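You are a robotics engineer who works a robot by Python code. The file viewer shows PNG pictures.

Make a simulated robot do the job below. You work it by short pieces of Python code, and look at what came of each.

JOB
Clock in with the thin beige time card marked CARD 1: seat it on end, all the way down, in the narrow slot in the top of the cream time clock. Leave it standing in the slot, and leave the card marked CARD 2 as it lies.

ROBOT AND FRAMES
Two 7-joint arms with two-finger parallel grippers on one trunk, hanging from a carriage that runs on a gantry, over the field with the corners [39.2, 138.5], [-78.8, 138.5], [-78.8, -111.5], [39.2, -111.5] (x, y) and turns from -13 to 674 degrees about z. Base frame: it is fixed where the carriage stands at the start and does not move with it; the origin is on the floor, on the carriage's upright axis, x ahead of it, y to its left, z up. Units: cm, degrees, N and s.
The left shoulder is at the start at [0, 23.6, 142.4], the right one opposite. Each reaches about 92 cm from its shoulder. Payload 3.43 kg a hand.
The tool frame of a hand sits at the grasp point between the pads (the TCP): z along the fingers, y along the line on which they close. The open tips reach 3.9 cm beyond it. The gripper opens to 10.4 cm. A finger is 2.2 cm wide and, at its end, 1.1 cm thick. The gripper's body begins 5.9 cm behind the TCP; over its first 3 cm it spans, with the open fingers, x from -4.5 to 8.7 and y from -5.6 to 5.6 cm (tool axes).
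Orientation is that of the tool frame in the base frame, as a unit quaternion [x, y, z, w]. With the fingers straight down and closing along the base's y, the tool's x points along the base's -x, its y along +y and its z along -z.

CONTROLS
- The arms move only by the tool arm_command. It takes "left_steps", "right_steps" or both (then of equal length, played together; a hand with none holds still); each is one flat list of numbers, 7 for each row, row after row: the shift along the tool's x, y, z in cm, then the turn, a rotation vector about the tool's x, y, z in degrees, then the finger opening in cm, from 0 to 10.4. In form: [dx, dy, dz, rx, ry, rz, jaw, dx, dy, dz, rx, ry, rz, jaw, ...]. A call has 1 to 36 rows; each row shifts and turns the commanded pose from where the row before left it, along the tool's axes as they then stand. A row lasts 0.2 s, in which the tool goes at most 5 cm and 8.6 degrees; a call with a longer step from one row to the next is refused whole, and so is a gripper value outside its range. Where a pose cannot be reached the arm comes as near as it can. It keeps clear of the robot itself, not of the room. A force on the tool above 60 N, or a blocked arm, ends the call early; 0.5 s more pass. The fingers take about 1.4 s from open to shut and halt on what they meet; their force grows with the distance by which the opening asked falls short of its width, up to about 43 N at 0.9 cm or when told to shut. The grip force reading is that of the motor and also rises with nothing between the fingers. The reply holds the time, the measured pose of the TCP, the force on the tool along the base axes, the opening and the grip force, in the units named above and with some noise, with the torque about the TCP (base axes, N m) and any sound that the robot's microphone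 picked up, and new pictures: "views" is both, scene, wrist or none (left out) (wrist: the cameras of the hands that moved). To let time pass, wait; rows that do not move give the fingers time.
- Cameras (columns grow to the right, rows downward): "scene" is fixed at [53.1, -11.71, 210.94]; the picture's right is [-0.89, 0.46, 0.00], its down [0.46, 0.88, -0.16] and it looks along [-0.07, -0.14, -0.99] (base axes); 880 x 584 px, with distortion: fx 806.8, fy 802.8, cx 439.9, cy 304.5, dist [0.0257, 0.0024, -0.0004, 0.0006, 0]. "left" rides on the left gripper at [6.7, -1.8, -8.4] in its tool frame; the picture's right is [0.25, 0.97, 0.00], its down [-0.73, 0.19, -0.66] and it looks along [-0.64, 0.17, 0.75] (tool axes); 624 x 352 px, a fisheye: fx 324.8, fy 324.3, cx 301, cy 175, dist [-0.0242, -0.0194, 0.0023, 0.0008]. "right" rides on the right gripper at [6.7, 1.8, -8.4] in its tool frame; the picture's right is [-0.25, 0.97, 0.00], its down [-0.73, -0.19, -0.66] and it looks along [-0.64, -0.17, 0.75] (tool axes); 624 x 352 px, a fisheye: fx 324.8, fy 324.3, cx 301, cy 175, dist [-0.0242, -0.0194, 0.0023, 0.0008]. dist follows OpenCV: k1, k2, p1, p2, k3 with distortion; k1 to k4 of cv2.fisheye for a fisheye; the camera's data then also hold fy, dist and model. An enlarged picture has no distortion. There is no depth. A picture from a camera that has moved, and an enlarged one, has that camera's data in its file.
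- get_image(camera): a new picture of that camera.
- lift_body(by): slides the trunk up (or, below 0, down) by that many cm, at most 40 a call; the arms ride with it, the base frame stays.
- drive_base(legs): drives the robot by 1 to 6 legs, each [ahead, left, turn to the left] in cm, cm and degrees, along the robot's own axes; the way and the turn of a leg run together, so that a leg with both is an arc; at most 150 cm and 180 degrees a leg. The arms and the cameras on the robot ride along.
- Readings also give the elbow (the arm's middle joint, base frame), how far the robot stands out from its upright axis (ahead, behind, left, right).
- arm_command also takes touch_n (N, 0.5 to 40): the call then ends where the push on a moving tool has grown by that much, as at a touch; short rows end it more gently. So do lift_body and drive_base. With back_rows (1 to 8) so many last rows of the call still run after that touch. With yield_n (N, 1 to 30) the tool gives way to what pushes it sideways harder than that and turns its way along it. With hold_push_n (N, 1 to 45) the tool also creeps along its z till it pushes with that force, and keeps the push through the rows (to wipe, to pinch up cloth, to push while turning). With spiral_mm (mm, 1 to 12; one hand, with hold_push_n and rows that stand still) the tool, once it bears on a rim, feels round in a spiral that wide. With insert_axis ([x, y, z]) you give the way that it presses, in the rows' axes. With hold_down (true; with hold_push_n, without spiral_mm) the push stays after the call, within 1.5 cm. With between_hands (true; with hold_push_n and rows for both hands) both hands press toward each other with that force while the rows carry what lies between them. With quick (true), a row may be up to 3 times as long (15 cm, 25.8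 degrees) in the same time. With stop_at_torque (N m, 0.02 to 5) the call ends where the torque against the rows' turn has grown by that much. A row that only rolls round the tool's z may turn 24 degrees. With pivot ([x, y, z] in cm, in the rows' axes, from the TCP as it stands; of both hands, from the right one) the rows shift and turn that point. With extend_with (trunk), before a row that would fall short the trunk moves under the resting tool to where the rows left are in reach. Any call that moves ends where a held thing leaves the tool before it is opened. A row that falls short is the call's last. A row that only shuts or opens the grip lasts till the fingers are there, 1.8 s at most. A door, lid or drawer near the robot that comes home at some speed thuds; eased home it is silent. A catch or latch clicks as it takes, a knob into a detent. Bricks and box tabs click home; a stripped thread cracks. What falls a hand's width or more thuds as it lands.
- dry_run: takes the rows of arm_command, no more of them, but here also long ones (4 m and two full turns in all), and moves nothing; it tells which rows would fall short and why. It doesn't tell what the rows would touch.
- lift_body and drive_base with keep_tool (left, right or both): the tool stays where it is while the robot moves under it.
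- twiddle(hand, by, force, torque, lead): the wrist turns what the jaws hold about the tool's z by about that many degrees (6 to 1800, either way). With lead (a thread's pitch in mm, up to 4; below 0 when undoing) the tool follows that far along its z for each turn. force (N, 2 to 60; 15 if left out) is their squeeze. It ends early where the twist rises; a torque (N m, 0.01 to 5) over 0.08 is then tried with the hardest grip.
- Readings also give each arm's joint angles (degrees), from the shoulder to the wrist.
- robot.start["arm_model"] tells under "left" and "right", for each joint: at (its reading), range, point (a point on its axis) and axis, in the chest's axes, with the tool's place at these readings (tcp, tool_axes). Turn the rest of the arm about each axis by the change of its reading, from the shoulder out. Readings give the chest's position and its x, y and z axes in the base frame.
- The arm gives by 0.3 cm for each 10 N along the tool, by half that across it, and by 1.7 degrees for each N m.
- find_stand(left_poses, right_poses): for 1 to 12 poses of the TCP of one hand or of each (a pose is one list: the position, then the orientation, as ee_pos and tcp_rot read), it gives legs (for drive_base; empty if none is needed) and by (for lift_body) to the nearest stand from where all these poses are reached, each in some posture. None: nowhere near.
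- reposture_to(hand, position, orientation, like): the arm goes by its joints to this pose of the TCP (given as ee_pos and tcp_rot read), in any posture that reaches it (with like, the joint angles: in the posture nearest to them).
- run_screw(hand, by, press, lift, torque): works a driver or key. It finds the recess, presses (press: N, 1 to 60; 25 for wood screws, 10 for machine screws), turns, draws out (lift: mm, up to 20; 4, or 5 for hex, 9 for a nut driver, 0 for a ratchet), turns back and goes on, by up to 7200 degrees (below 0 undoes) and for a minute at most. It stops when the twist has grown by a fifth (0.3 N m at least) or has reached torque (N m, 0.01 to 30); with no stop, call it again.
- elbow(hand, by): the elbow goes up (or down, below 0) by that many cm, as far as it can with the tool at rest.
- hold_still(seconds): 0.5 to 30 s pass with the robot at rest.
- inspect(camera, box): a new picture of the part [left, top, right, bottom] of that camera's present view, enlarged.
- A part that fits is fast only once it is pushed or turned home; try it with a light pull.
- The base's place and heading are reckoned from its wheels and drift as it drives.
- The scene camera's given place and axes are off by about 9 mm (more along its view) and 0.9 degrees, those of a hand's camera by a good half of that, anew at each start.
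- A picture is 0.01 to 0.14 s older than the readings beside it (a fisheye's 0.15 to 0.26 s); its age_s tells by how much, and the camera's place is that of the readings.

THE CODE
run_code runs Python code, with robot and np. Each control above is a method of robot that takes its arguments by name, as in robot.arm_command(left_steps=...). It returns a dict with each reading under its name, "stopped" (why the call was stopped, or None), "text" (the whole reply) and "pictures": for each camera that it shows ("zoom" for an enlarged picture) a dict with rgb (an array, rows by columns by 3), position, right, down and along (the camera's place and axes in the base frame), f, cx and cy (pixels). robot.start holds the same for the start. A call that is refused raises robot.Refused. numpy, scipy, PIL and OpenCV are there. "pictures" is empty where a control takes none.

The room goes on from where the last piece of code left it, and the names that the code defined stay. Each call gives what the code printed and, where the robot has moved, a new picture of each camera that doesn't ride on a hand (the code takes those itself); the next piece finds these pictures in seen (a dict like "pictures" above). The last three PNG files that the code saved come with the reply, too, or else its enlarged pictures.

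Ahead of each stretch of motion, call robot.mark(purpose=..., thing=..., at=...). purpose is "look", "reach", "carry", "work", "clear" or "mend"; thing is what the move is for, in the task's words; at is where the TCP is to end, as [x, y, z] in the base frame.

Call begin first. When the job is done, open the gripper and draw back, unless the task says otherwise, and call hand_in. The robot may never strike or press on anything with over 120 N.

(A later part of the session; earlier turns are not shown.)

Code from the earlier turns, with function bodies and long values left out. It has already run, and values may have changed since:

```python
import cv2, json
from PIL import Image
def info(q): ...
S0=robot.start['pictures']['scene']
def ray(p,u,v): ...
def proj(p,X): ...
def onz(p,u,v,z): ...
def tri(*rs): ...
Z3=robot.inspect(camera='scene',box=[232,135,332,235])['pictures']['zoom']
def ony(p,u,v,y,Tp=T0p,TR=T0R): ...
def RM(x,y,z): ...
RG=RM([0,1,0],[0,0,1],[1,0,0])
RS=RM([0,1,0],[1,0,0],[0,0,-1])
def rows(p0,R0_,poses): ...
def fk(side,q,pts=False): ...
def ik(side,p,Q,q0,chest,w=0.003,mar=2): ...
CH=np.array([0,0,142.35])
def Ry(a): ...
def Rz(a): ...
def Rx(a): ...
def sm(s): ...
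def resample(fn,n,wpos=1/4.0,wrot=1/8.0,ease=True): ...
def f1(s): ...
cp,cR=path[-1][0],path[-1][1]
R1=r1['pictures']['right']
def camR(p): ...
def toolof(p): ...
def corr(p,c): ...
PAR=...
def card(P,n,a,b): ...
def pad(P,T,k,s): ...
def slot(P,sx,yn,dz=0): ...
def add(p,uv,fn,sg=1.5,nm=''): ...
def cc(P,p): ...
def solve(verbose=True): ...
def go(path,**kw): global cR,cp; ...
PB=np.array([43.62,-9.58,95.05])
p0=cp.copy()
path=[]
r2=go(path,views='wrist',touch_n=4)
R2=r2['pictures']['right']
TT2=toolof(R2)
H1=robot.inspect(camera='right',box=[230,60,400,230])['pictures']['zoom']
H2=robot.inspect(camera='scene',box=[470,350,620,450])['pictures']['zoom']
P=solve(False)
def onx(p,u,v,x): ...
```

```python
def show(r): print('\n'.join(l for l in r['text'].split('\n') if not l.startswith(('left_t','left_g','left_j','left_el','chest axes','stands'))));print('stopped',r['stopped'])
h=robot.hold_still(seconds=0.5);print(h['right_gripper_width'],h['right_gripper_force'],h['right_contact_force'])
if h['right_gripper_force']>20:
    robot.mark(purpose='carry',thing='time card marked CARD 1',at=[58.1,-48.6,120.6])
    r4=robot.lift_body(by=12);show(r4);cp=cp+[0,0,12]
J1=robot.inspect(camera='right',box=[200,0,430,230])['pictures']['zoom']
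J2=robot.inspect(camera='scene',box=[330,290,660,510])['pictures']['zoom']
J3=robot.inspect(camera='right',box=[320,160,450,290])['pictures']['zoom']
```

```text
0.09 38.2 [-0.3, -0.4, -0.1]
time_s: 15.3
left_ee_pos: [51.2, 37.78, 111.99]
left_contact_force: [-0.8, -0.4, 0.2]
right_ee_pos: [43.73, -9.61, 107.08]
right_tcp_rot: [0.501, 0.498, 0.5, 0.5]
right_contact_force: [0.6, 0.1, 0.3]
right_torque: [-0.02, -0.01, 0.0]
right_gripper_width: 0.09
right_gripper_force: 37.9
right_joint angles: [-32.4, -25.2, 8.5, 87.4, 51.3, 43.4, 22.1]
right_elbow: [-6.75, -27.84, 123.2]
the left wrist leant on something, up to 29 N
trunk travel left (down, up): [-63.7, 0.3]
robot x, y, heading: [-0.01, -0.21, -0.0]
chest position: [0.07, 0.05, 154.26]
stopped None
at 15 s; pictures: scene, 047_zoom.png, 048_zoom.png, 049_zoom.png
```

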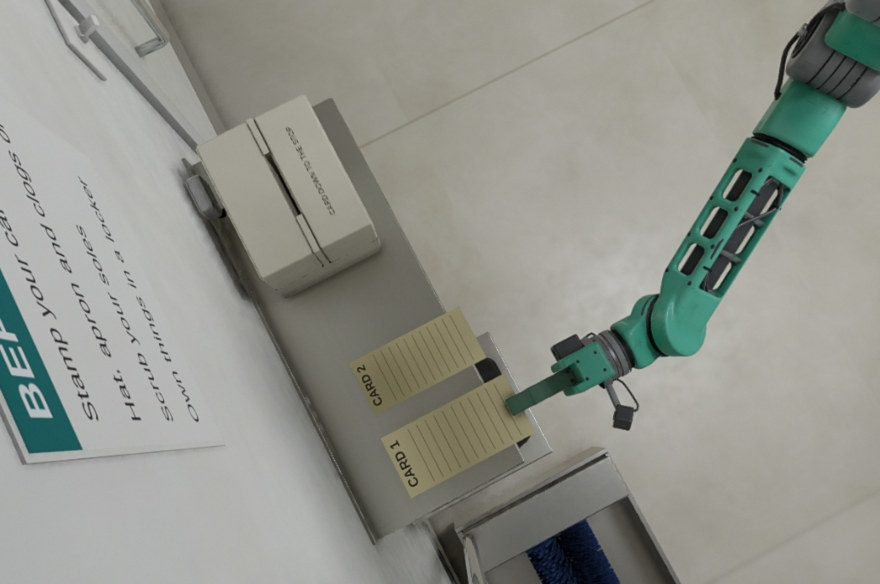

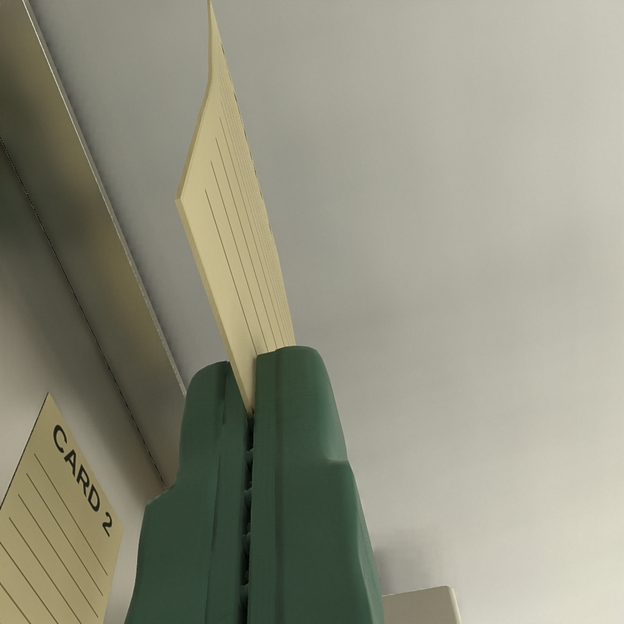

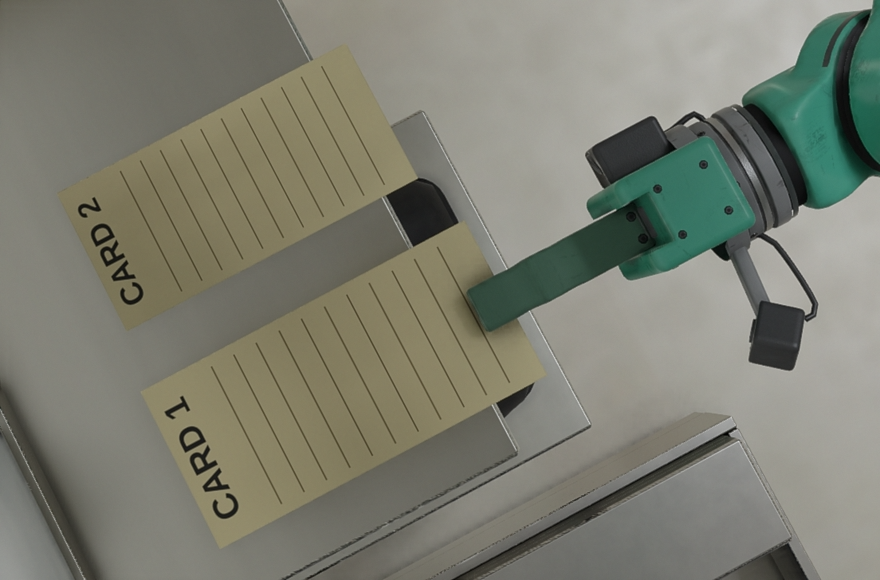

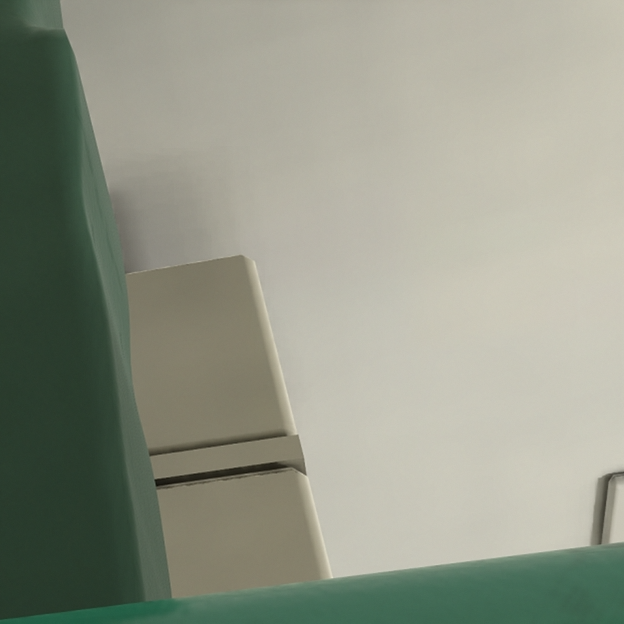

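```python
print(r4['text'])
print({k:v for k,v in r4.items() if k not in('text','pictures')}.keys())
L1=robot.get_image(camera='left')['pictures']['left'];print(info(L1))
Image.fromarray(L1['rgb']).resize((1248,704),Image.LANCZOS).save('L1.png')
K1=robot.inspect(camera='scene',box=[400,430,880,584])['pictures']['zoom']
Image.fromarray(K1['rgb']).save('K1.png')
print(proj(S0,[[51.2,37.7,135],[70,20,140],[50,20,140]]))
```

```text
time_s: 15.3
left_ee_pos: [51.2, 37.78, 111.99]
left_tcp_rot: [0.0, 1.0, 0.0, 0.0]
left_contact_force: [-0.8, -0.4, 0.2]
left_torque: [-0.03, -0.02, 0.01]
left_gripper_width: 10.42
left_gripper_force: 0.1
left_joint angles: [15.5, 17.7, 10.8, 77.9, 129.5, 135.1, 114.1]
left_elbow: [15.37, 27.75, 126.61]
right_ee_pos: [43.73, -9.61, 107.08]
right_tcp_rot: [0.501, 0.498, 0.5, 0.5]
right_contact_force: [0.6, 0.1, 0.3]
right_torque: [-0.02, -0.01, 0.0]
right_gripper_width: 0.09
right_gripper_force: 37.9
right_joint angles: [-32.4, -25.2, 8.5, 87.4, 51.3, 43.4, 22.1]
right_elbow: [-6.75, -27.84, 123.2]
the left wrist leant on something, up to 29 N
trunk travel left (down, up): [-63.7, 0.3]
robot x, y, heading: [-0.01, -0.21, -0.0]
stands out: [57.3, 14.6, 44.3, 35.4]
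chest position: [0.07, 0.05, 154.26]
chest axes: [[1.0, 0.0, 0.0], [0.0, 1.0, 0.0], [0.0, 0.0, 1.0]]
dict_keys(['stopped', 'time_s', 'left_ee_pos', 'left_tcp_rot', 'left_contact_force', 'left_torque', 'left_gripper_width', 'left_gripper_force', 'left_joint angles', 'left_elbow', 'right_ee_pos', 'right_tcp_rot', 'right_contact_force', 'right_torque', 'right_gripper_width', 'right_gripper_force', 'right_joint angles', 'right_elbow', 'the left wrist leant on something, up to 29 N', 'trunk travel left (down, up)', 'robot x, y, heading', 'stands out', 'chest position', 'chest axes'])
{'position': [44.48, 36.01, 120.47], 'right': [-0.2529, 0.9675, 0.0011], 'down': [0.7303, 0.1902, 0.6562], 'along': [0.6346, 0.1668, -0.7546], 'f': 324.8, 'cx': 301.0, 'cy': 175.0, 'fy': 324.3, 'dist': [-0.0242, -0.0194, 0.0023, 0.0008], 'model': 'fisheye', 'age_s': 0.191}
[[735.9  954.89]
 [436.02 891.79]
 [655.36 764.8 ]]
at 15 s; pictures: L1.png, K1.png
```

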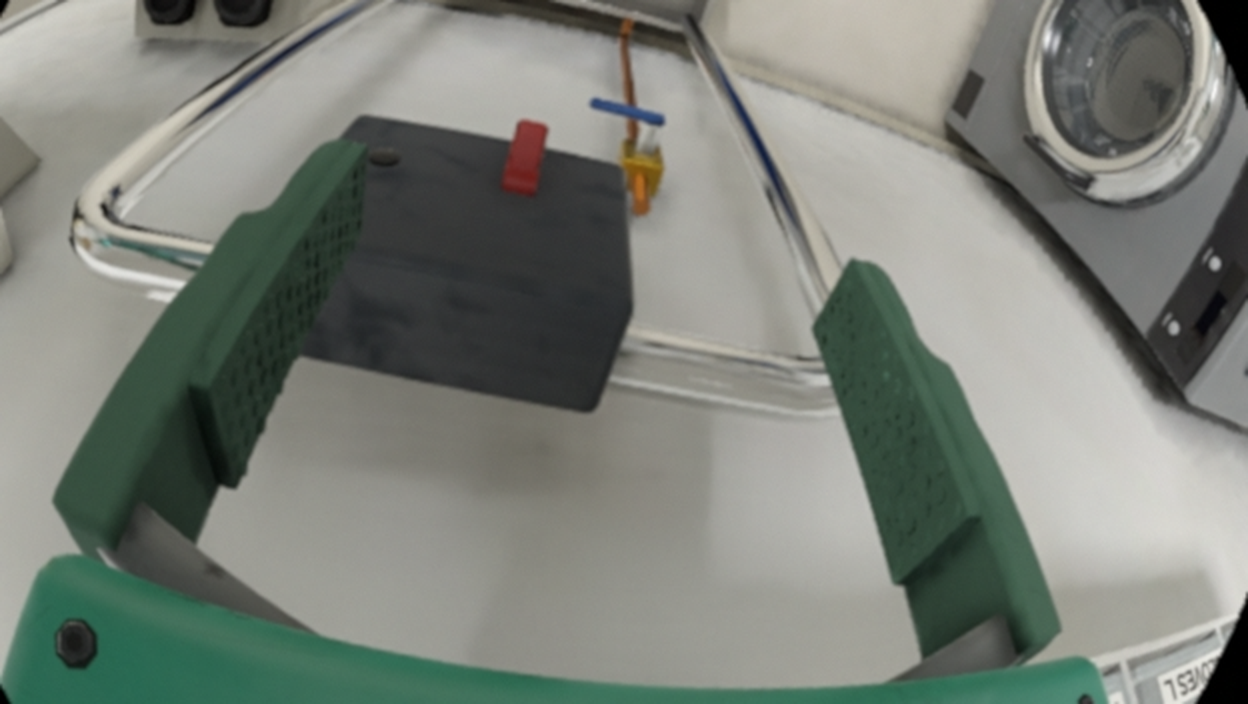

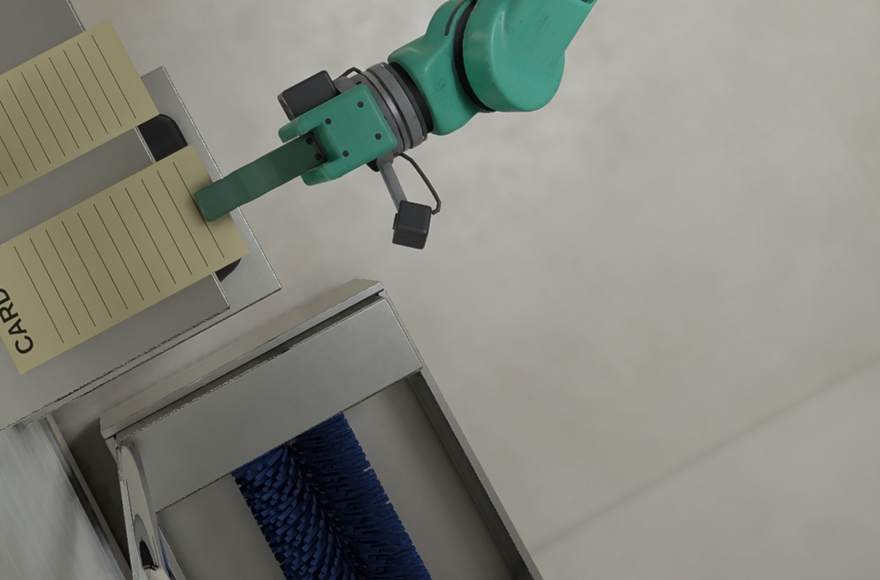

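```python
h=robot.hold_still(seconds=0.5);print(h['text'])
```

```text
time_s: 15.8
left_ee_pos: [51.2, 37.79, 112.02]
left_tcp_rot: [0.0, 1.0, 0.0, 0.0]
left_contact_force: [-0.4, -0.4, 0.2]
left_mean force: [0.08, -0.04, -0.01]
left_torque: [0.03, -0.03, 0.01]
left_gripper_width: 10.42
left_gripper_force: 0.1
left_joint angles: [15.5, 17.7, 10.8, 77.9, 129.5, 135.2, 114.1]
left_elbow: [15.37, 27.75, 126.61]
right_ee_pos: [43.72, -9.62, 107.09]
right_tcp_rot: [0.501, 0.498, 0.5, 0.5]
right_contact_force: [-0.2, 0.6, 0.5]
right_mean force: [-0.26, -0.43, -0.02]
right_torque: [0.0, -0.01, 0.02]
right_gripper_width: 0.09
right_gripper_force: 37.5
right_joint angles: [-32.3, -25.2, 8.5, 87.5, 51.3, 43.3, 22.1]
right_elbow: [-6.52, -27.93, 122.8]
trunk travel left (down, up): [-63.7, 0.3]
robot x, y, heading: [-0.01, -0.21, -0.0]
stands out: [57.3, 14.6, 44.3, 35.4]
chest position: [0.07, 0.05, 154.26]
chest axes: [[1.0, 0.0, 0.0], [0.0, 1.0, 0.0], [0.0, 0.0, 1.0]]
at 16 s; pictures: scene
```

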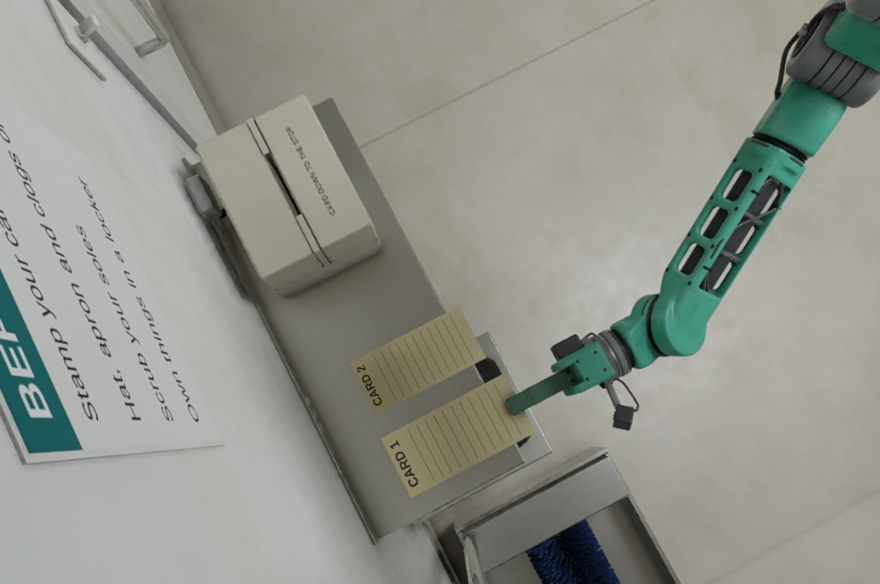

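```python
TT4=toolof(J1);print(TT4[0],(TT4[1]*RG.inv()).as_rotvec(degrees=True))
add(J3,(298,435),lambda P:slot(P,1,'ya'),1.5,'slot');add(J3,(306,473),lambda P:slot(P,-1,'ya'),1.5,'slot')
add(J1,(49,391),lambda P:card(P,2,1,1),1.5,'card2');add(J1,(123,528),lambda P:card(P,2,1,-1),2,'card2')
P=solve(False)
print('hook tip',tri(ray(cc(P,S0),91,22),ray(cc(P,R1),504,231)))
print('plate corner',tri(ray(cc(P,S0),104,79),ray(cc(P,R1),514,212)),tri(ray(cc(P,S0),104,79),ray(cc(P,R1),485,218)))
for uv in [(141,391),(222,549),(547,376),(465,221)]: print(onz(cc(P,J2),*uv,107.0))
LT=18.55
tip0=cp+RG.apply([0,0,LT]);tip1=np.array([58.1,-48.65,112.8])
def f2(s):
    Q=Ry(90*s)*RG
    t=tip0+(tip1-tip0)*np.array([sm(s),s,1-(1-s)**2.5])+np.array([0,0,2.2])*np.sin(np.pi*s)
    return (t-Q.apply([0,0,LT]),Q,0.0)
path=resample(f2,22)
q=np.array(h['right_joint angles'])
for p,Q,j in path:
    q,e=ik('right',p,Q,q,CH+[0,0,12]);print(p,q.round(0),round(e,2),p+Q.apply([0,0,LT]))
print(robot.dry_run(right_steps=rows(cp,cR,path+[(path[-1][0]-[0,0,k],RS,0) for k in (2,4,6,8,10,12)]))['text'])
```

```text
[ 43.73  -9.42 107.13] [ 0.25 -0.14 -0.05]
{'s0': (0.23, 0.5), 's1': (0.13, 0.42), 's2': (-0.78, 0.31), 's3': (-0.65, 0.21), 's4': (-0.76, 0.24), 's5': (0.34, 0.12), 'h0': (0.06, 0.02), 'h1': (-0.14, 0.05), 'h2': (-0.48, 0.06), 'h3': (0.35, 0.12), 'h4': (-0.39, 0.09), 'h5': (-0.04, 0.1), 'zc': (95.05, 0.03), 'x1': (44.19, 0.06), 'y1': (-9.45, 0.03), 'a1': (-0.1, 0.15), 'x2': (44.19, 0.05), 'y2': (-21.46, 0.05), 'a2': (-0.08, 0.15), 'L': (18.01, 0.05), 'W': (8.48, 0.03), 'tip0': (3.82, 0.06), 'plen': (6.93, 0.05), 'pw': (1.08, 0.02), 'g0': (5.3, 0.03), 'tip1': (2.47, 0.06), 'g1': (1.57, 0.02), 'xs': (58.01, 0.08), 'ws': (0.79, 0.03), 'zt': (111.03, 0.06), 'ya': (-38.49, 0.1), 'yb': (-43.79, 0.11),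 'yc': (-53.2, 0.14), 'as': (-0.09, 0.18), 'xe': (46.0, 5.0), 'tip2': (2.22, 0.07), 'g2': (0.82, 0.02)}
hook tip (array([ 67.17, -66.62, 131.06]), [0.06931019600820519, 0.06931019600821384])
plate corner (array([ 67.84, -59.79, 132.34]), [0.585820040870708, 0.5858200408707218]) (array([ 69.75, -63.11, 126.  ]), [0.26274983266908836, 0.2627498326691024])
[ 61.94 -13.75 107.  ]
[ 61.92  -5.23 107.  ]
[ 44.1   -5.17 107.  ]
[ 44.04 -13.66 107.  ]
[ 43.8  -10.26 107.92] [-31. -27.  10.  90.  55.  40.  20.] 0.0 [ 62.35 -10.26 107.41]
[ 43.83 -11.61 109.64] [-28. -32.  14.  95.  65.  34.  12.] 0.0 [ 62.32 -11.61 108.13]
[ 43.9  -13.33 111.77] [-24. -39.  21.  98.  82.  28.  -2.] 0.0 [ 62.24 -13.33 108.98]
[ 44.02 -15.06 113.85] [-20. -47.  33.  98. 101.  24. -20.] 0.0 [ 62.12 -15.06 109.8 ]
[ 44.2  -16.82 115.89] [-16. -57.  47.  95. 123.  23. -41.] 0.0 [ 61.97 -16.82 110.56]
[ 44.43 -18.6  117.86] [-12. -64.  58.  94. 143.  25. -63.] 0.0 [ 61.77 -18.6  111.28]
[ 44.73 -20.42 119.76] [ -7. -64.  59.  98. 158.  33. -83.] 0.0 [ 61.55 -20.42 111.93]
[ 45.11 -22.26 121.57] [  -3.  -39.   23.  122.  162.   53. -100.] 0.08 [ 61.3  -22.26 112.52]
[ 45.56 -24.14 123.28] [   1.  -21.   -0.  136.  162.   68. -110.] 0.07 [ 61.02 -24.14 113.03]
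[ 46.09 -26.06 124.88] [   5.  -17.    3.  135.  161.   81. -118.] 0.0 [ 60.72 -26.06 113.47]
[ 46.72 -28.   126.34] [   8.  -12.    6.  132.  158.   93. -125.] 0.0 [ 60.41 -28.   113.82]
[ 47.43 -29.98 127.65] [  11.   -7.    9.  128.  154.  105. -132.] 0.0 [ 60.08 -29.98 114.09]
[ 48.24 -31.99 128.8 ] [  14.   -2.   11.  123.  149.  117. -139.] 0.0 [ 59.76 -31.99 114.26]
[ 49.15 -34.02 129.77] [  16.    3.   14.  117.  144.  127. -147.] 0.0 [ 59.44 -34.02 114.34]
[ 50.15 -36.07 130.55] [  17.    8.   17.  110.  137.  137. -154.] 0.0 [ 59.14 -36.07 114.33]
[ 51.24 -38.12 131.14] [  19.   13.   19.  102.  131.  145. -162.] 0.0 [ 58.86 -38.12 114.23]
[ 52.41 -40.17 131.54] [  20.   17.   22.   93.  124.  152. -169.] 0.0 [ 58.61 -40.17 114.06]
[ 53.67 -42.22 131.76] [  21.   15.   41.   72.  124.  150. -170.] 0.0 [ 58.41 -42.22 113.82]
[ 54.99 -44.25 131.8 ] [  22.   18.   49.   55.  124.  148. -170.] 0.0 [ 58.25 -44.25 113.54]
[ 56.37 -46.26 131.68] [  23.   25.   50.   41.  124.  146. -170.] 0.0 [ 58.15 -46.26 113.21]
[ 57.51 -47.86 131.48] [  23.   34.   46.   32.  124.  144. -170.] 0.0 [ 58.11 -47.86 112.94]
[ 58.1  -48.65 131.35] [  23.   39.   43.   29.  124.  143. -170.] 0.0 [ 58.1  -48.65 112.8 ]
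every row is in reach
at 16 s; pictures: scene
```

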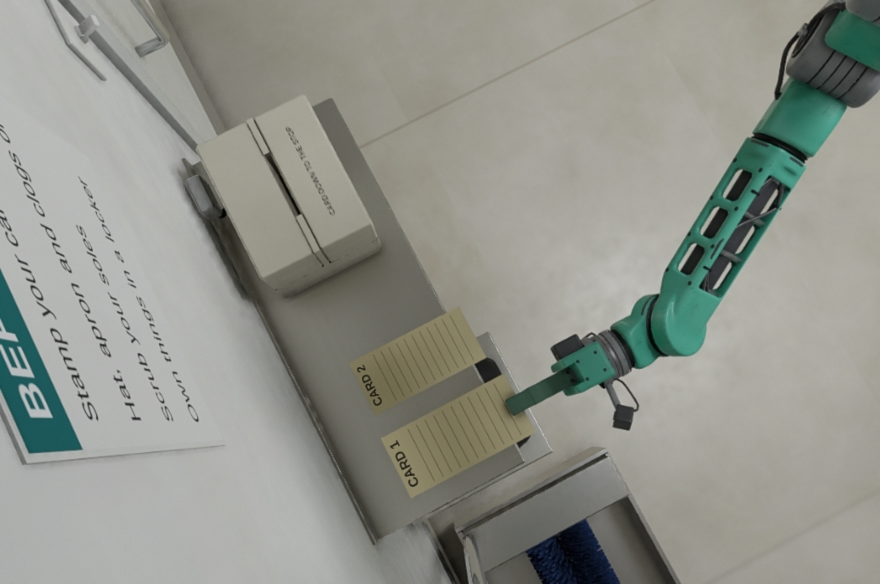

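```python
tip1=np.array([58.05,-48.6,112.8])
def mk(ey,ep):
    def f2(s):
        Q=Ry(90*(1-(1-s)**ep))*RG
        t=tip0+(tip1-tip0)*np.array([sm(s),s**ey,1-(1-s)**2.0])+np.array([0,0,1.8])*np.sin(np.pi*s**1.5)
        return (t-Q.apply([0,0,LT]),Q,0.0)
    return f2
for ey,ep in((1.6,1.0),(1.8,1.2)):
    path=resample(mk(ey,ep),22)
    q=np.array(h['right_joint angles'])
    for p,Q,j in path:
        q,e=ik('right',p,Q,q,CH+[0,0,12]);print(p,q.round(0),round(e,2),p+Q.apply([0,0,LT]))
    print(robot.dry_run(right_steps=rows(cp,cR,path+[(path[-1][0]-[0,0,k],RS,0) for k in (2,4,6,8,10,12)]))['text'])
R4=robot.get_image(camera='right')['pictures']['right']
pts=np.array([[x,y,z] for x in(52,65) for y in(-42,-55) for z in(135,150,161)])
for nm,p in(('R4',R4),('S4',seen['scene'])):
    im=cv2.resize(np.ascontiguousarray(p['rgb']),None,fx=2,fy=2,interpolation=cv2.INTER_CUBIC)
    for u,v in proj(cc(P,p),pts): cv2.circle(im,(int(2*u),int(2*v)),5,(255,0,0),-1)
    Image.fromarray(im).save(nm+'.png')
```

```text
[ 43.81  -9.67 107.98] [-32. -27.  10.  90.  57.  40.  17.] 0.0 [ 62.34  -9.67 107.32]
[ 43.85 -10.09 109.82] [-31. -32.  15.  94.  71.  36.   6.] 0.0 [ 62.3  -10.09 107.89]
[ 43.96 -10.91 112.09] [-29. -38.  23.  97.  90.  33. -12.] 0.0 [ 62.18 -10.91 108.59]
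[ 44.14 -11.96 114.29] [-26. -44.  32.  99. 108.  33. -31.] 0.0 [ 62.   -11.96 109.28]
[ 44.4  -13.21 116.43] [-23. -49.  40. 100. 125.  36. -49.] 0.0 [ 61.79 -13.21 109.96]
[ 44.73 -14.63 118.47] [-20. -53.  46. 102. 138.  41. -66.] 0.0 [ 61.53 -14.63 110.61]
[ 45.14 -16.2  120.42] [-16. -54.  51. 103. 147.  49. -80.] 0.0 [ 61.25 -16.2  111.23]
[ 45.63 -17.91 122.25] [-12. -54.  55. 103. 152.  58. -91.] 0.0 [ 60.95 -17.91 111.81]
[ 46.19 -19.74 123.97] [  -7.  -53.   60.  101.  155.   68. -100.] 0.0 [ 60.64 -19.74 112.34]
[ 46.83 -21.69 125.54] [  -3.  -51.   65.   98.  155.   78. -108.] 0.0 [ 60.32 -21.69 112.81]
[ 47.54 -23.75 126.96] [   0.  -48.   70.   94.  155.   87. -116.] 0.0 [ 60.   -23.75 113.22]
[ 48.32 -25.91 128.22] [   4.  -44.   74.   88.  153.   97. -123.] 0.0 [ 59.69 -25.91 113.56]
[ 49.18 -28.16 129.3 ] [   7.  -38.   78.   80.  151.  105. -129.] 0.0 [ 59.39 -28.16 113.81]
[ 50.1  -30.49 130.19] [  10.  -32.   81.   72.  148.  112. -135.] 0.0 [ 59.1  -30.49 113.97]
[ 51.07 -32.89 130.89] [  12.  -25.   83.   63.  145.  119. -141.] 0.0 [ 58.85 -32.89 114.04]
[ 52.1  -35.34 131.39] [  15.  -17.   84.   53.  142.  124. -146.] 0.0 [ 58.62 -35.34 114.03]
[ 53.18 -37.84 131.72] [  17.   -8.   82.   44.  139.  129. -151.] 0.0 [ 58.43 -37.84 113.92]
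[ 54.29 -40.37 131.86] [  19.    2.   80.   35.  136.  132. -156.] 0.0 [ 58.27 -40.37 113.74]
[ 55.44 -42.93 131.85] [  20.   12.   75.   27.  133.  134. -159.] 0.0 [ 58.16 -42.93 113.5 ]
[ 56.61 -45.5  131.7 ] [  22.   23.   67.   20.  131.  135. -161.] 0.0 [ 58.08 -45.5  113.2 ]
[ 57.57 -47.56 131.48] [  23.   33.   60.   15.  131.  134. -163.] 0.0 [ 58.05 -47.56 112.94]
[ 58.05 -48.6  131.35] [  23.   38.   55.   12.  130.  134. -163.] 0.0 [ 58.05 -48.6  112.8 ]
every row is in reach
[ 43.81  -9.61 107.98] [-32. -27.  10.  90.  58.  40.  17.] 0.0 [ 62.35  -9.61 107.29]
[ 43.87  -9.82 109.83] [-31. -32.  16.  94.  72.  37.   4.] 0.0 [ 62.31  -9.82 107.79]
[ 44.04 -10.29 112.14] [-30. -38.  24.  97.  91.  35. -14.] 0.0 [ 62.21 -10.29 108.43]
[ 44.3  -10.98 114.41] [-28. -43.  32.  99. 110.  36. -33.] 0.0 [ 62.06 -10.98 109.07]
[ 44.66 -11.87 116.61] [-25. -47.  39. 100. 125.  40. -51.] 0.0 [ 61.87 -11.87 109.71]
[ 45.11 -12.95 118.74] [-22. -49.  45. 102. 136.  47. -67.] 0.0 [ 61.65 -12.95 110.34]
[ 45.65 -14.22 120.77] [-19. -50.  50. 102. 143.  56. -80.] 0.0 [ 61.39 -14.22 110.95]
[ 46.28 -15.67 122.69] [-15. -49.  55. 101. 147.  66. -90.] 0.0 [ 61.1  -15.67 111.53]
[ 46.99 -17.3  124.47] [-11. -47.  60.  99. 149.  76. -99.] 0.0 [ 60.8  -17.3  112.08]
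[ 47.76 -19.11 126.1 ] [  -8.  -45.   65.   95.  149.   86. -108.] 0.0 [ 60.48 -19.11 112.59]
[ 48.61 -21.08 127.55] [  -4.  -41.   70.   90.  148.   96. -115.] 0.0 [ 60.15 -21.08 113.03]
[ 49.5  -23.21 128.82] [  -1.  -36.   74.   83.  147.  105. -122.] 0.0 [ 59.83 -23.21 113.41]
[ 50.44 -25.49 129.88] [   3.  -31.   77.   75.  144.  113. -129.] 0.0 [ 59.52 -25.49 113.71]
[ 51.41 -27.91 130.74] [   6.  -25.   80.   67.  142.  120. -136.] 0.0 [ 59.22 -27.91 113.91]
[ 52.4  -30.46 131.38] [   9.  -18.   81.   58.  139.  126. -142.] 0.0 [ 58.94 -30.46 114.03]
[ 53.39 -33.13 131.82] [  11.  -10.   81.   49.  136.  130. -147.] 0.0 [ 58.7  -33.13 114.04]
[ 54.38 -35.89 132.05] [  14.   -2.   80.   40.  134.  134. -152.] 0.0 [ 58.48 -35.89 113.96]
[ 55.35 -38.76 132.11] [  16.    7.   76.   32.  131.  136. -157.] 0.0 [ 58.31 -38.76 113.8 ]
[ 56.29 -41.71 132.01] [  19.   17.   71.   25.  130.  137. -160.] 0.0 [ 58.18 -41.71 113.55]
[ 57.17 -44.75 131.77] [  21.   26.   65.   19.  129.  137. -162.] 0.0 [ 58.09 -44.75 113.25]
[ 57.8  -47.28 131.51] [  22.   34.   58.   15.  129.  136. -163.] 0.0 [ 58.05 -47.28 112.96]
[ 58.05 -48.6  131.35] [  23.   38.   54.   14.  130.  135. -163.] 0.0 [ 58.05 -48.6  112.8 ]
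every row is in reach
at 16 s; pictures: scene, R4.png, S4.png
```

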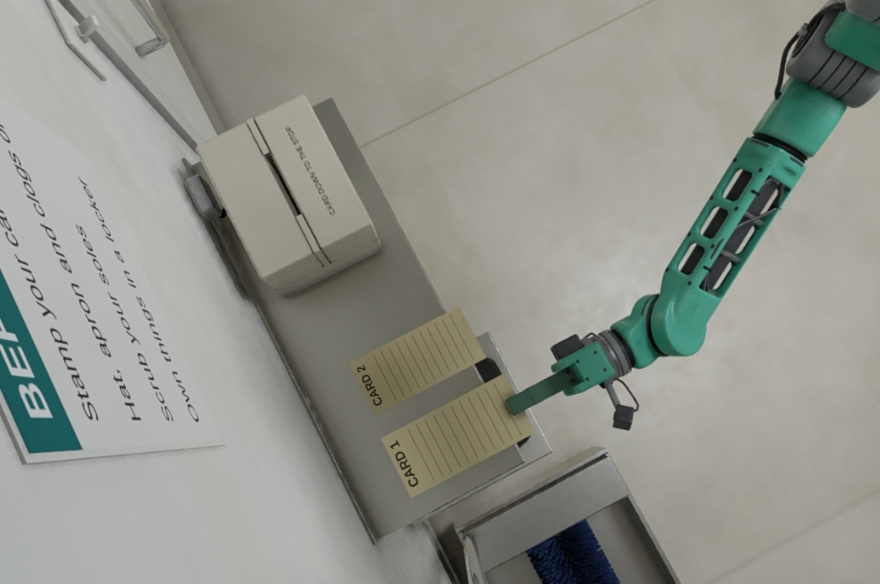

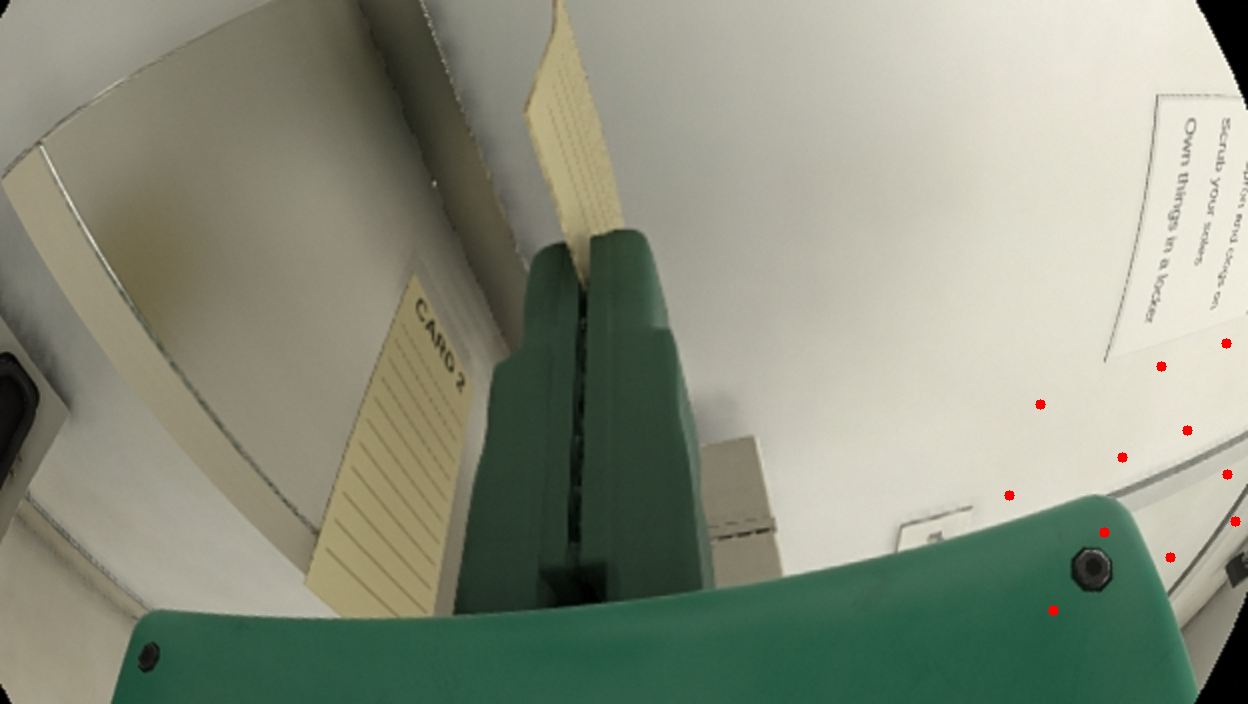

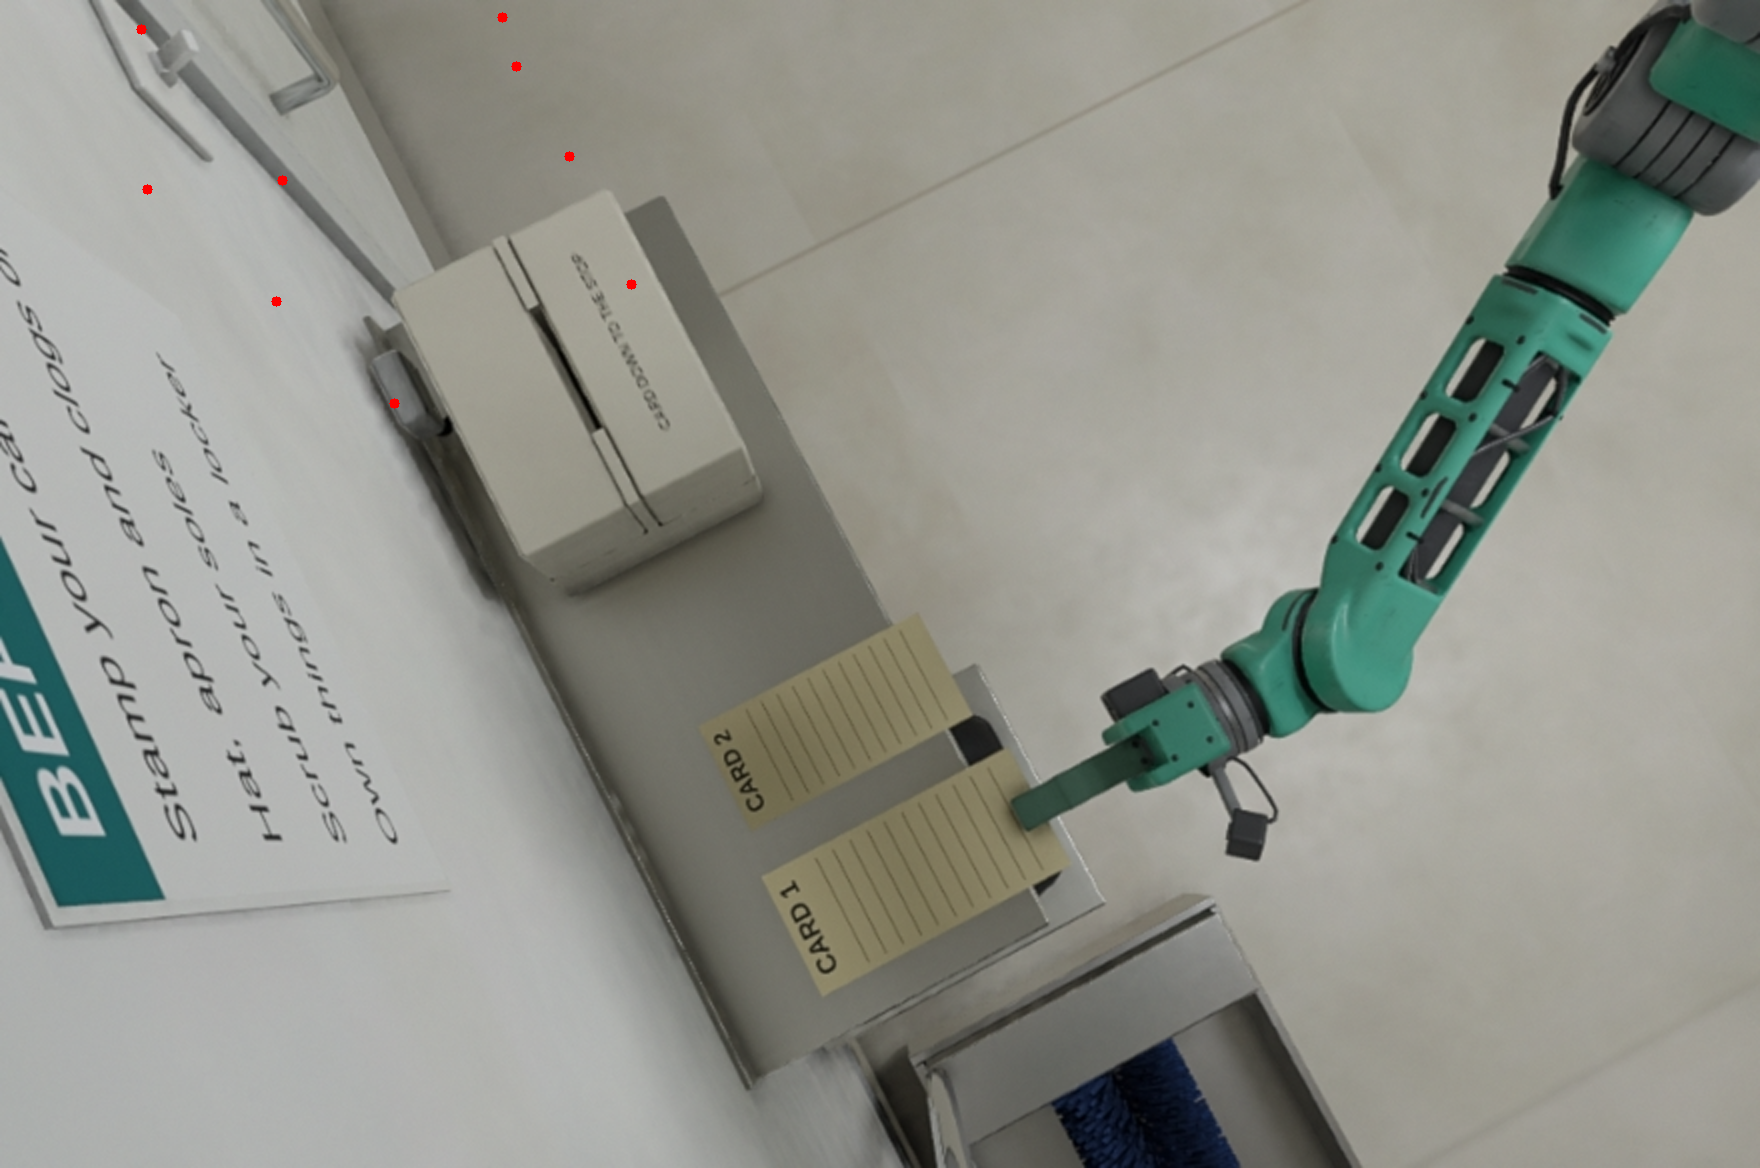

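```python
robot.mark(purpose='mend',thing='left wrist, away from what it touched',at=[45.4,36.2,110.5])
ls=[]
for k in (.15,.35,.35,.15): ls+=[5.8*k,-1.6*k,1.5*k,0,0,0,10.4]
rl=robot.arm_command(left_steps=ls);show(rl)
if rl['stopped'] is None and 'leant' not in rl['text']:
    robot.mark(purpose='carry',thing='time card marked CARD 1',at=[58.05,-48.6,120.6])
    r5=go(path,views='wrist')
    R5=r5['pictures']['right']
    Image.fromarray(R5['rgb']).resize((1248,704),Image.LANCZOS).save('R5.png')
```

```text
time_s: 16.9
left_ee_pos: [45.44, 36.03, 110.61]
left_contact_force: [0.1, -0.3, 0.3]
right_ee_pos: [43.76, -9.61, 107.09]
right_tcp_rot: [0.501, 0.498, 0.5, 0.5]
right_contact_force: [0.0, -0.4, -0.3]
right_torque: [0.0, 0.01, 0.0]
right_gripper_width: 0.09
right_gripper_force: 38.1
right_joint angles: [-32.3, -25.2, 8.5, 87.4, 51.3, 43.3, 22.1]
right_elbow: [-6.71, -27.74, 122.82]
left joints allow a turn about the tool's z of: [290.0, -60.0]
trunk travel left (down, up): [-63.7, 0.3]
robot x, y, heading: [-0.01, -0.21, -0.0]
chest position: [0.07, 0.05, 154.26]
stopped None
time_s: 21.8
right_ee_pos: [57.87, -48.57, 131.44]
right_tcp_rot: [0.708, 0.706, 0.001, 0.001]
right_contact_force: [0.0, 0.0, -0.3]
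right_torque: [0.02, 0.01, 0.01]
right_gripper_width: 0.09
right_gripper_force: 37.9
right_joint angles: [23.4, 37.4, 53.2, 16.4, 128.8, 136.2, -164.6]
right_elbow: [24.19, -34.14, 145.62]
right joints allow a turn about the tool's z of: [360.0, -10.0]
trunk travel left (down, up): [-63.7, 0.3]
robot x, y, heading: [-0.01, -0.21, -0.0]
chest position: [-0.04, 0.01, 154.4]
stopped None
at 22 s; pictures: scene, R5.png
```

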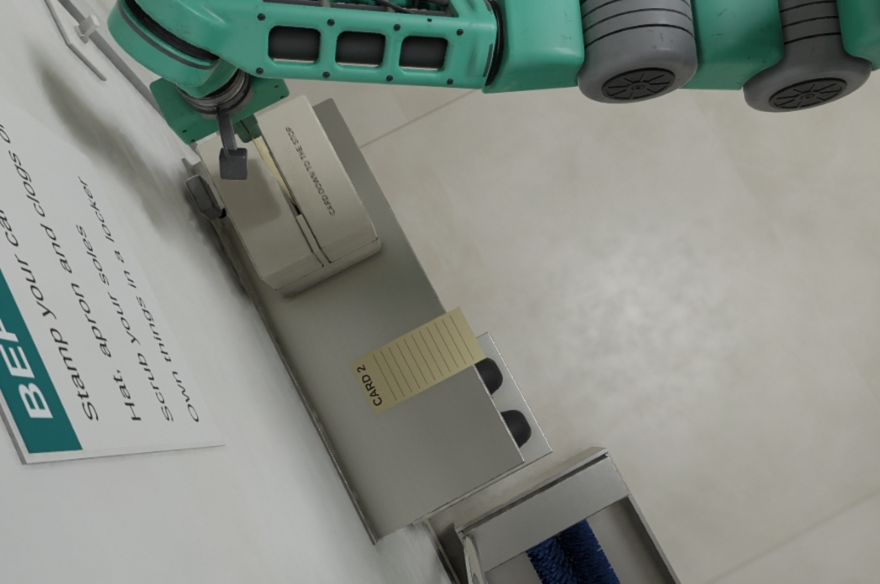

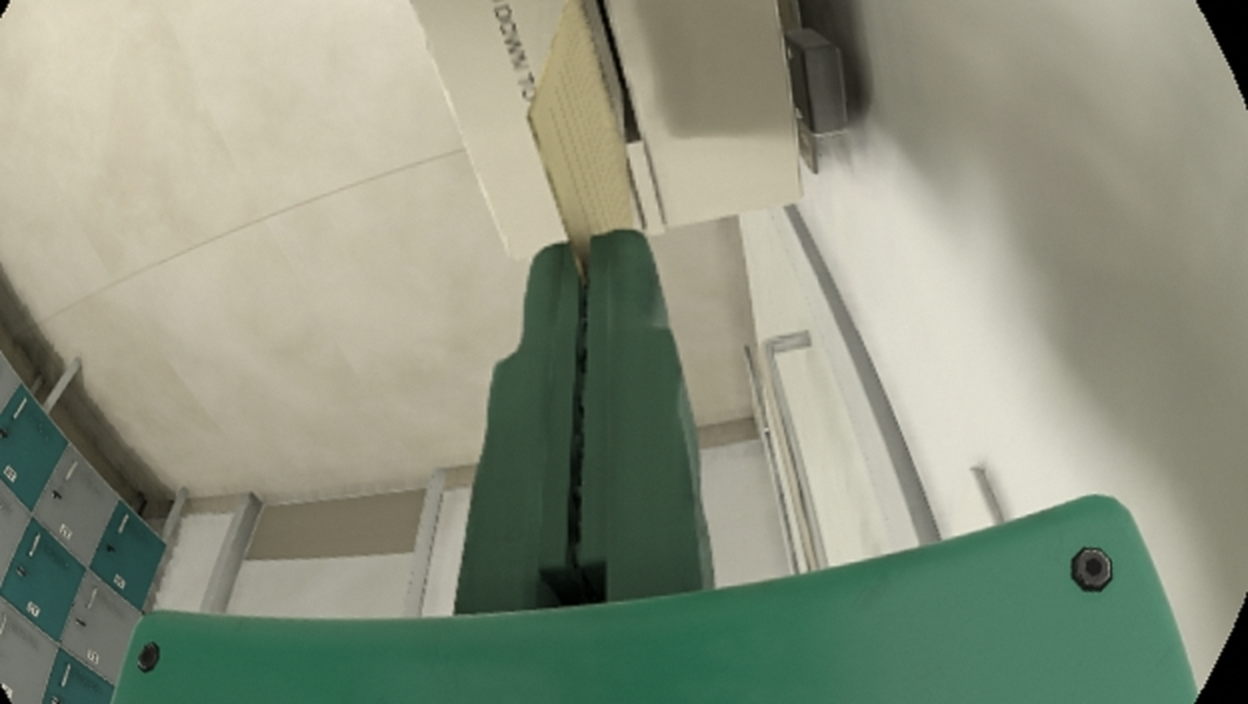

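```python
M1=robot.inspect(camera='right',box=[245,0,365,120])['pictures']['zoom']
M2=robot.inspect(camera='scene',box=[225,125,325,225])['pictures']['zoom']
TT5=toolof(M1);print(TT5[0],(TT5[1]*RS.inv()).as_rotvec(degrees=True))
for p in (M1,M2):
    print('slot',proj(cc(P,p),[slot(P,sx,yn) for yn in('yb','yc') for sx in(-1,1)]).round(0).tolist())
    print('card',proj(cc(P,p),[TT5[0]+TT5[1].apply([x,0,z]) for z in(.5,18.5) for x in(4.25,-4.25)]).round(0).tolist())
```

```text
[ 57.88 -48.47 131.33] [ 0.06 -0.18 -0.06]
slot [[208.0, -118.0], [252.0, -132.0], [338.0, 403.0], [374.0, 394.0]]
card [[120.0, 319.0], [396.0, 1127.0], [229.0, -81.0], [350.0, 411.0]]
slot [[592.0, 517.0], [561.0, 533.0], [408.0, 157.0], [376.0, 173.0]]
card [[367.0, 222.0], [165.0, -174.0], [556.0, 486.0], [386.0, 156.0]]
at 22 s; pictures: 064_zoom.png, 065_zoom.png
```

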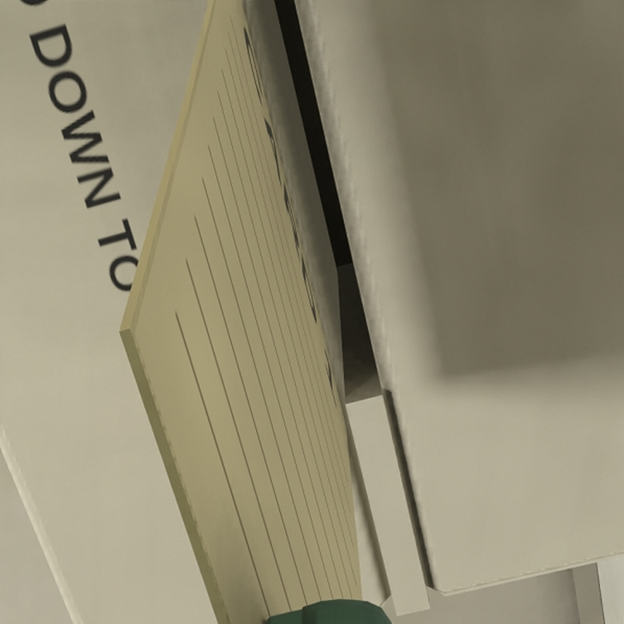

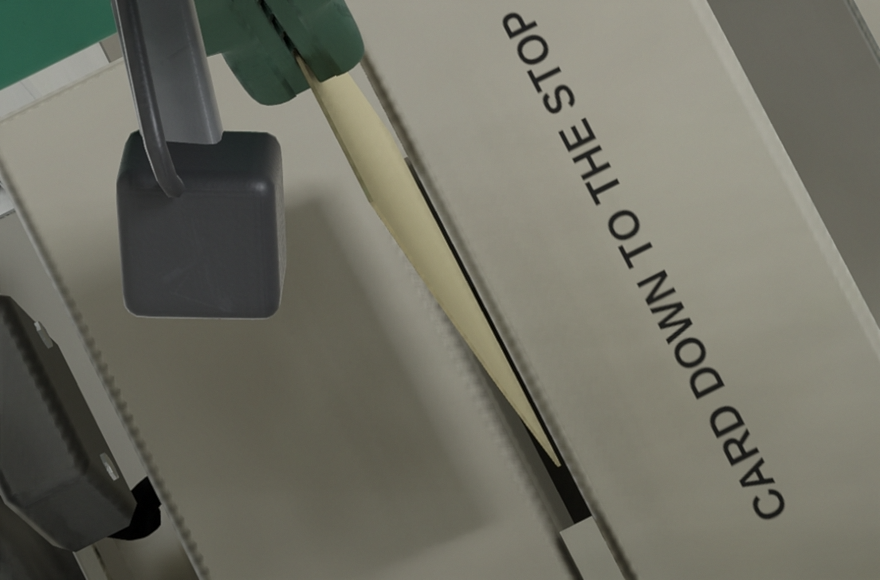

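```python
PAR.update({'cx':(0,.2),'cz':(.5,.15),'cy':(0,.03),'cb':(0,1),'cr':(0,1),'ct':(0,.5),'d5x':(0,.08),'d5y':(0,.08),'d5z':(0,.08)})
def held(P,T,a,b,side=0):
    v=Ry(P['cr']).apply([b*P['W']/2,0,a*P['L']])+[P['cx'],P['cy']+a*P['cb']+side*0.04+a*b*P['W']/2*np.radians(P['ct']),P['cz']]
    return T[0]+T[1].apply(v)
d5=lambda P:np.array([P['d5x'],P['d5y'],P['d5z']])
add(M1,(345,404),lambda P:slot(P,-1,'yc'),1.5,'slot5');add(M1,(383,394),lambda P:slot(P,1,'yc'),1.5,'slot5')
add(M2,(592,517),lambda P:slot(P,-1,'yb'),1.5,'slot5');add(M2,(560,533),lambda P:slot(P,1,'yb'),1.5,'slot5')
add(M1,(120,331),lambda P:held(P,TT5,0,1,-1),1.5,'h');add(M1,(132,333),lambda P:held(P,TT5,0,1,1),1.5,'h')
add(M1,(348,430),lambda P:held(P,TT5,1,-1,1),4,'h')
add(M2,(371,203),lambda P:held(P,TT5,0,1,0)+d5(P),2,'h');add(M2,(558,467),lambda P:held(P,TT5,1,1,0)+d5(P),1.5,'h')
P=solve()
print('card bottom',held(P,TT5,1,1),held(P,TT5,1,-1),'top',held(P,TT5,0,1),held(P,TT5,0,-1))
print('slot',slot(P,0,'yb'),slot(P,0,'yc'))
print('floor',tri((slot(P,-1,'yc'),np.array([0,0,1.])),ray(cc(P,M1),337,268)),tri((slot(P,1,'yc'),np.array([0,0,1.])),ray(cc(P,Z3),417,238)))
im=cv2.resize(np.ascontiguousarray(M1['rgb']),None,fx=2,fy=2,interpolation=cv2.INTER_CUBIC)
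for u,v in proj(cc(P,M1),[held(P,TT5,1,b,1) for b in np.linspace(-1,1,9)]+[held(P,TT5,a,b,1) for a in np.linspace(0,1,9) for b in(-1,1)]): cv2.circle(im,(int(2*u),int(2*v)),2,(255,0,0),-1)
Image.fromarray(im).save('M1o.png')
```

```text
{'s0': (0.11, 0.33), 's1': (0.75, 0.38), 's2': (-0.99, 0.11), 's3': (-0.34, 0.19), 's4': (-0.7, 0.16), 's5': (0.24, 0.1), 'h0': (0.06, 0.02), 'h1': (-0.09, 0.05), 'h2': (-0.49, 0.06), 'h3': (0.5, 0.11), 'h4': (-0.4, 0.08), 'h5': (-0.09, 0.08), 'zc': (95.04, 0.03), 'x1': (44.17, 0.06), 'y1': (-9.44, 0.03), 'a1': (-0.02, 0.14), 'x2': (44.18, 0.05), 'y2': (-21.46, 0.04), 'a2': (-0.01, 0.13), 'L': (18.03, 0.03), 'W': (8.49, 0.02), 'tip0': (3.78, 0.06), 'plen': (6.93, 0.05), 'pw': (1.08, 0.02), 'g0': (5.29, 0.03), 'tip1': (2.44, 0.06), 'g1': (1.56, 0.02), 'xs': (58.13, 0.03), 'ws': (0.79, 0.02), 'zt': (111.04, 0.06), 'ya': (-38.45, 0.06), 'yb': (-43.76, 0.05), 'yc': (-53.21, 0.05), 'as': (0.08, 0.15), 'xe': (46.0, 5.0), 'tip2': (2.19, 0.07), 'g2': (0.82, 0.02), 'cx': (-0.11, 0.04), 'cz': (0.46, 0.11), 'cy': (-0.0, 0.02), 'cb': (-0.12, 0.06), 'cr': (-0.54, 0.19), 'ct': (0.22, 0.45), 'd5x': (-0.02, 0.06), 'd5y': (-0.06, 0.08), 'd5z': (0.02, 0.08)}
[('pad0', [-0.4, -0.2]), ('pad0', [1.3, -0.9]), ('pad0', [2.4, -3.8]), ('pad0', [-0.2, 1.1]), ('pad0', [0.6, 0.8]), ('pad0', [1.4, -1.4]), ('pad0', [-0.4, -0.8]), ('pad0', [-0.7, 1.6]), ('pad1', [-0.3, -0.9]), ('pad1', [1.3, 0.5]), ('pad1', [-0.1, -0.7]), ('pad1', [-0.4, 2.4]), ('pad1', [-0.6, -0.9]), ('pad1', [-0.4, -1.4]), ('pad1', [1.1, 3.9]), ('pad1', [-1.5, -2.0]), ('f0', [3.4, -4.3]), ('f0', [1.4, -4.1]), ('card1', [0.6, 0.4]), ('card1', [0.0, 0.1]), ('card1', [-0.3, 0.8]), ('card1', [-0.2, 0.4]), ('card2', [-0.5, 0.6]), ('card1', [-0.4, -0.0]), ('card1', [-0.2, -0.2]), ('card2', [-0.0, -0.5]),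 ('card2', [0.4, 0.8]), ('card2', [-0.6, 0.2]), ('card2', [0.8, 2.9]), ('card2', [0.6, -0.1]), ('card1', [1.5, -0.1]), ('card2', [-0.8, -0.1]), ('card1', [1.1, -0.4]), ('card1', [-0.6, 0.9]), ('card1', [-1.2, 2.0]), ('card2', [-2.0, -0.4]), ('card2', [-0.4, 0.1]), ('card2', [-1.9, 2.9]), ('slot', [-0.8, 0.1]), ('slot', [-0.2, 0.2]), ('slot', [-0.1, -0.1]), ('slot', [-0.0, 0.2]), ('slot', [-0.1, -0.3]), ('slot', [1.0, -0.8]), ('slot', [-1.5, 0.5]), ('slot', [-0.8, 0.7]), ('pad2', [-0.1, -3.6]), ('pad2', [1.1, 5.1]), ('pad2', [0.1, -3.0]), ('pad2', [2.9, 1.2]), ('pad2', [-0.7, -3.9]), ('slot', [2.3, -2.4]), ('slot', [-0.1, -17.5]), ('card2', [1.3, 1.2]), ('card2', [1.6, -0.6]), ('slot5', [0.3, -0.3]), ('slot5', [-1.2, 0.3]), ('slot5', [0.3, -0.3]), ('slot5', [0.4, -0.0]), ('h', [0.2, 3.1]), ('h', [-0.2, -2.0]), ('h', [1.4, -2.2]), ('h', [-0.1, 1.2]), ('h', [0.1, -0.3])]
card bottom [ 57.84 -44.49 112.8 ] [ 57.79 -52.98 112.87] top [ 57.88 -44.34 130.83] [ 57.87 -52.83 130.9 ]
slot [ 58.12 -43.76 111.04] [ 58.14 -53.21 111.04]
floor (array([ 57.74, -53.22, 102.24]), [0.0045657524929608945, 0.004565752492958391]) (array([ 58.56, -53.21, 102.12]), [0.021478983850743552, 0.021478983850763023])
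at 22 s; pictures: M1o.png
```

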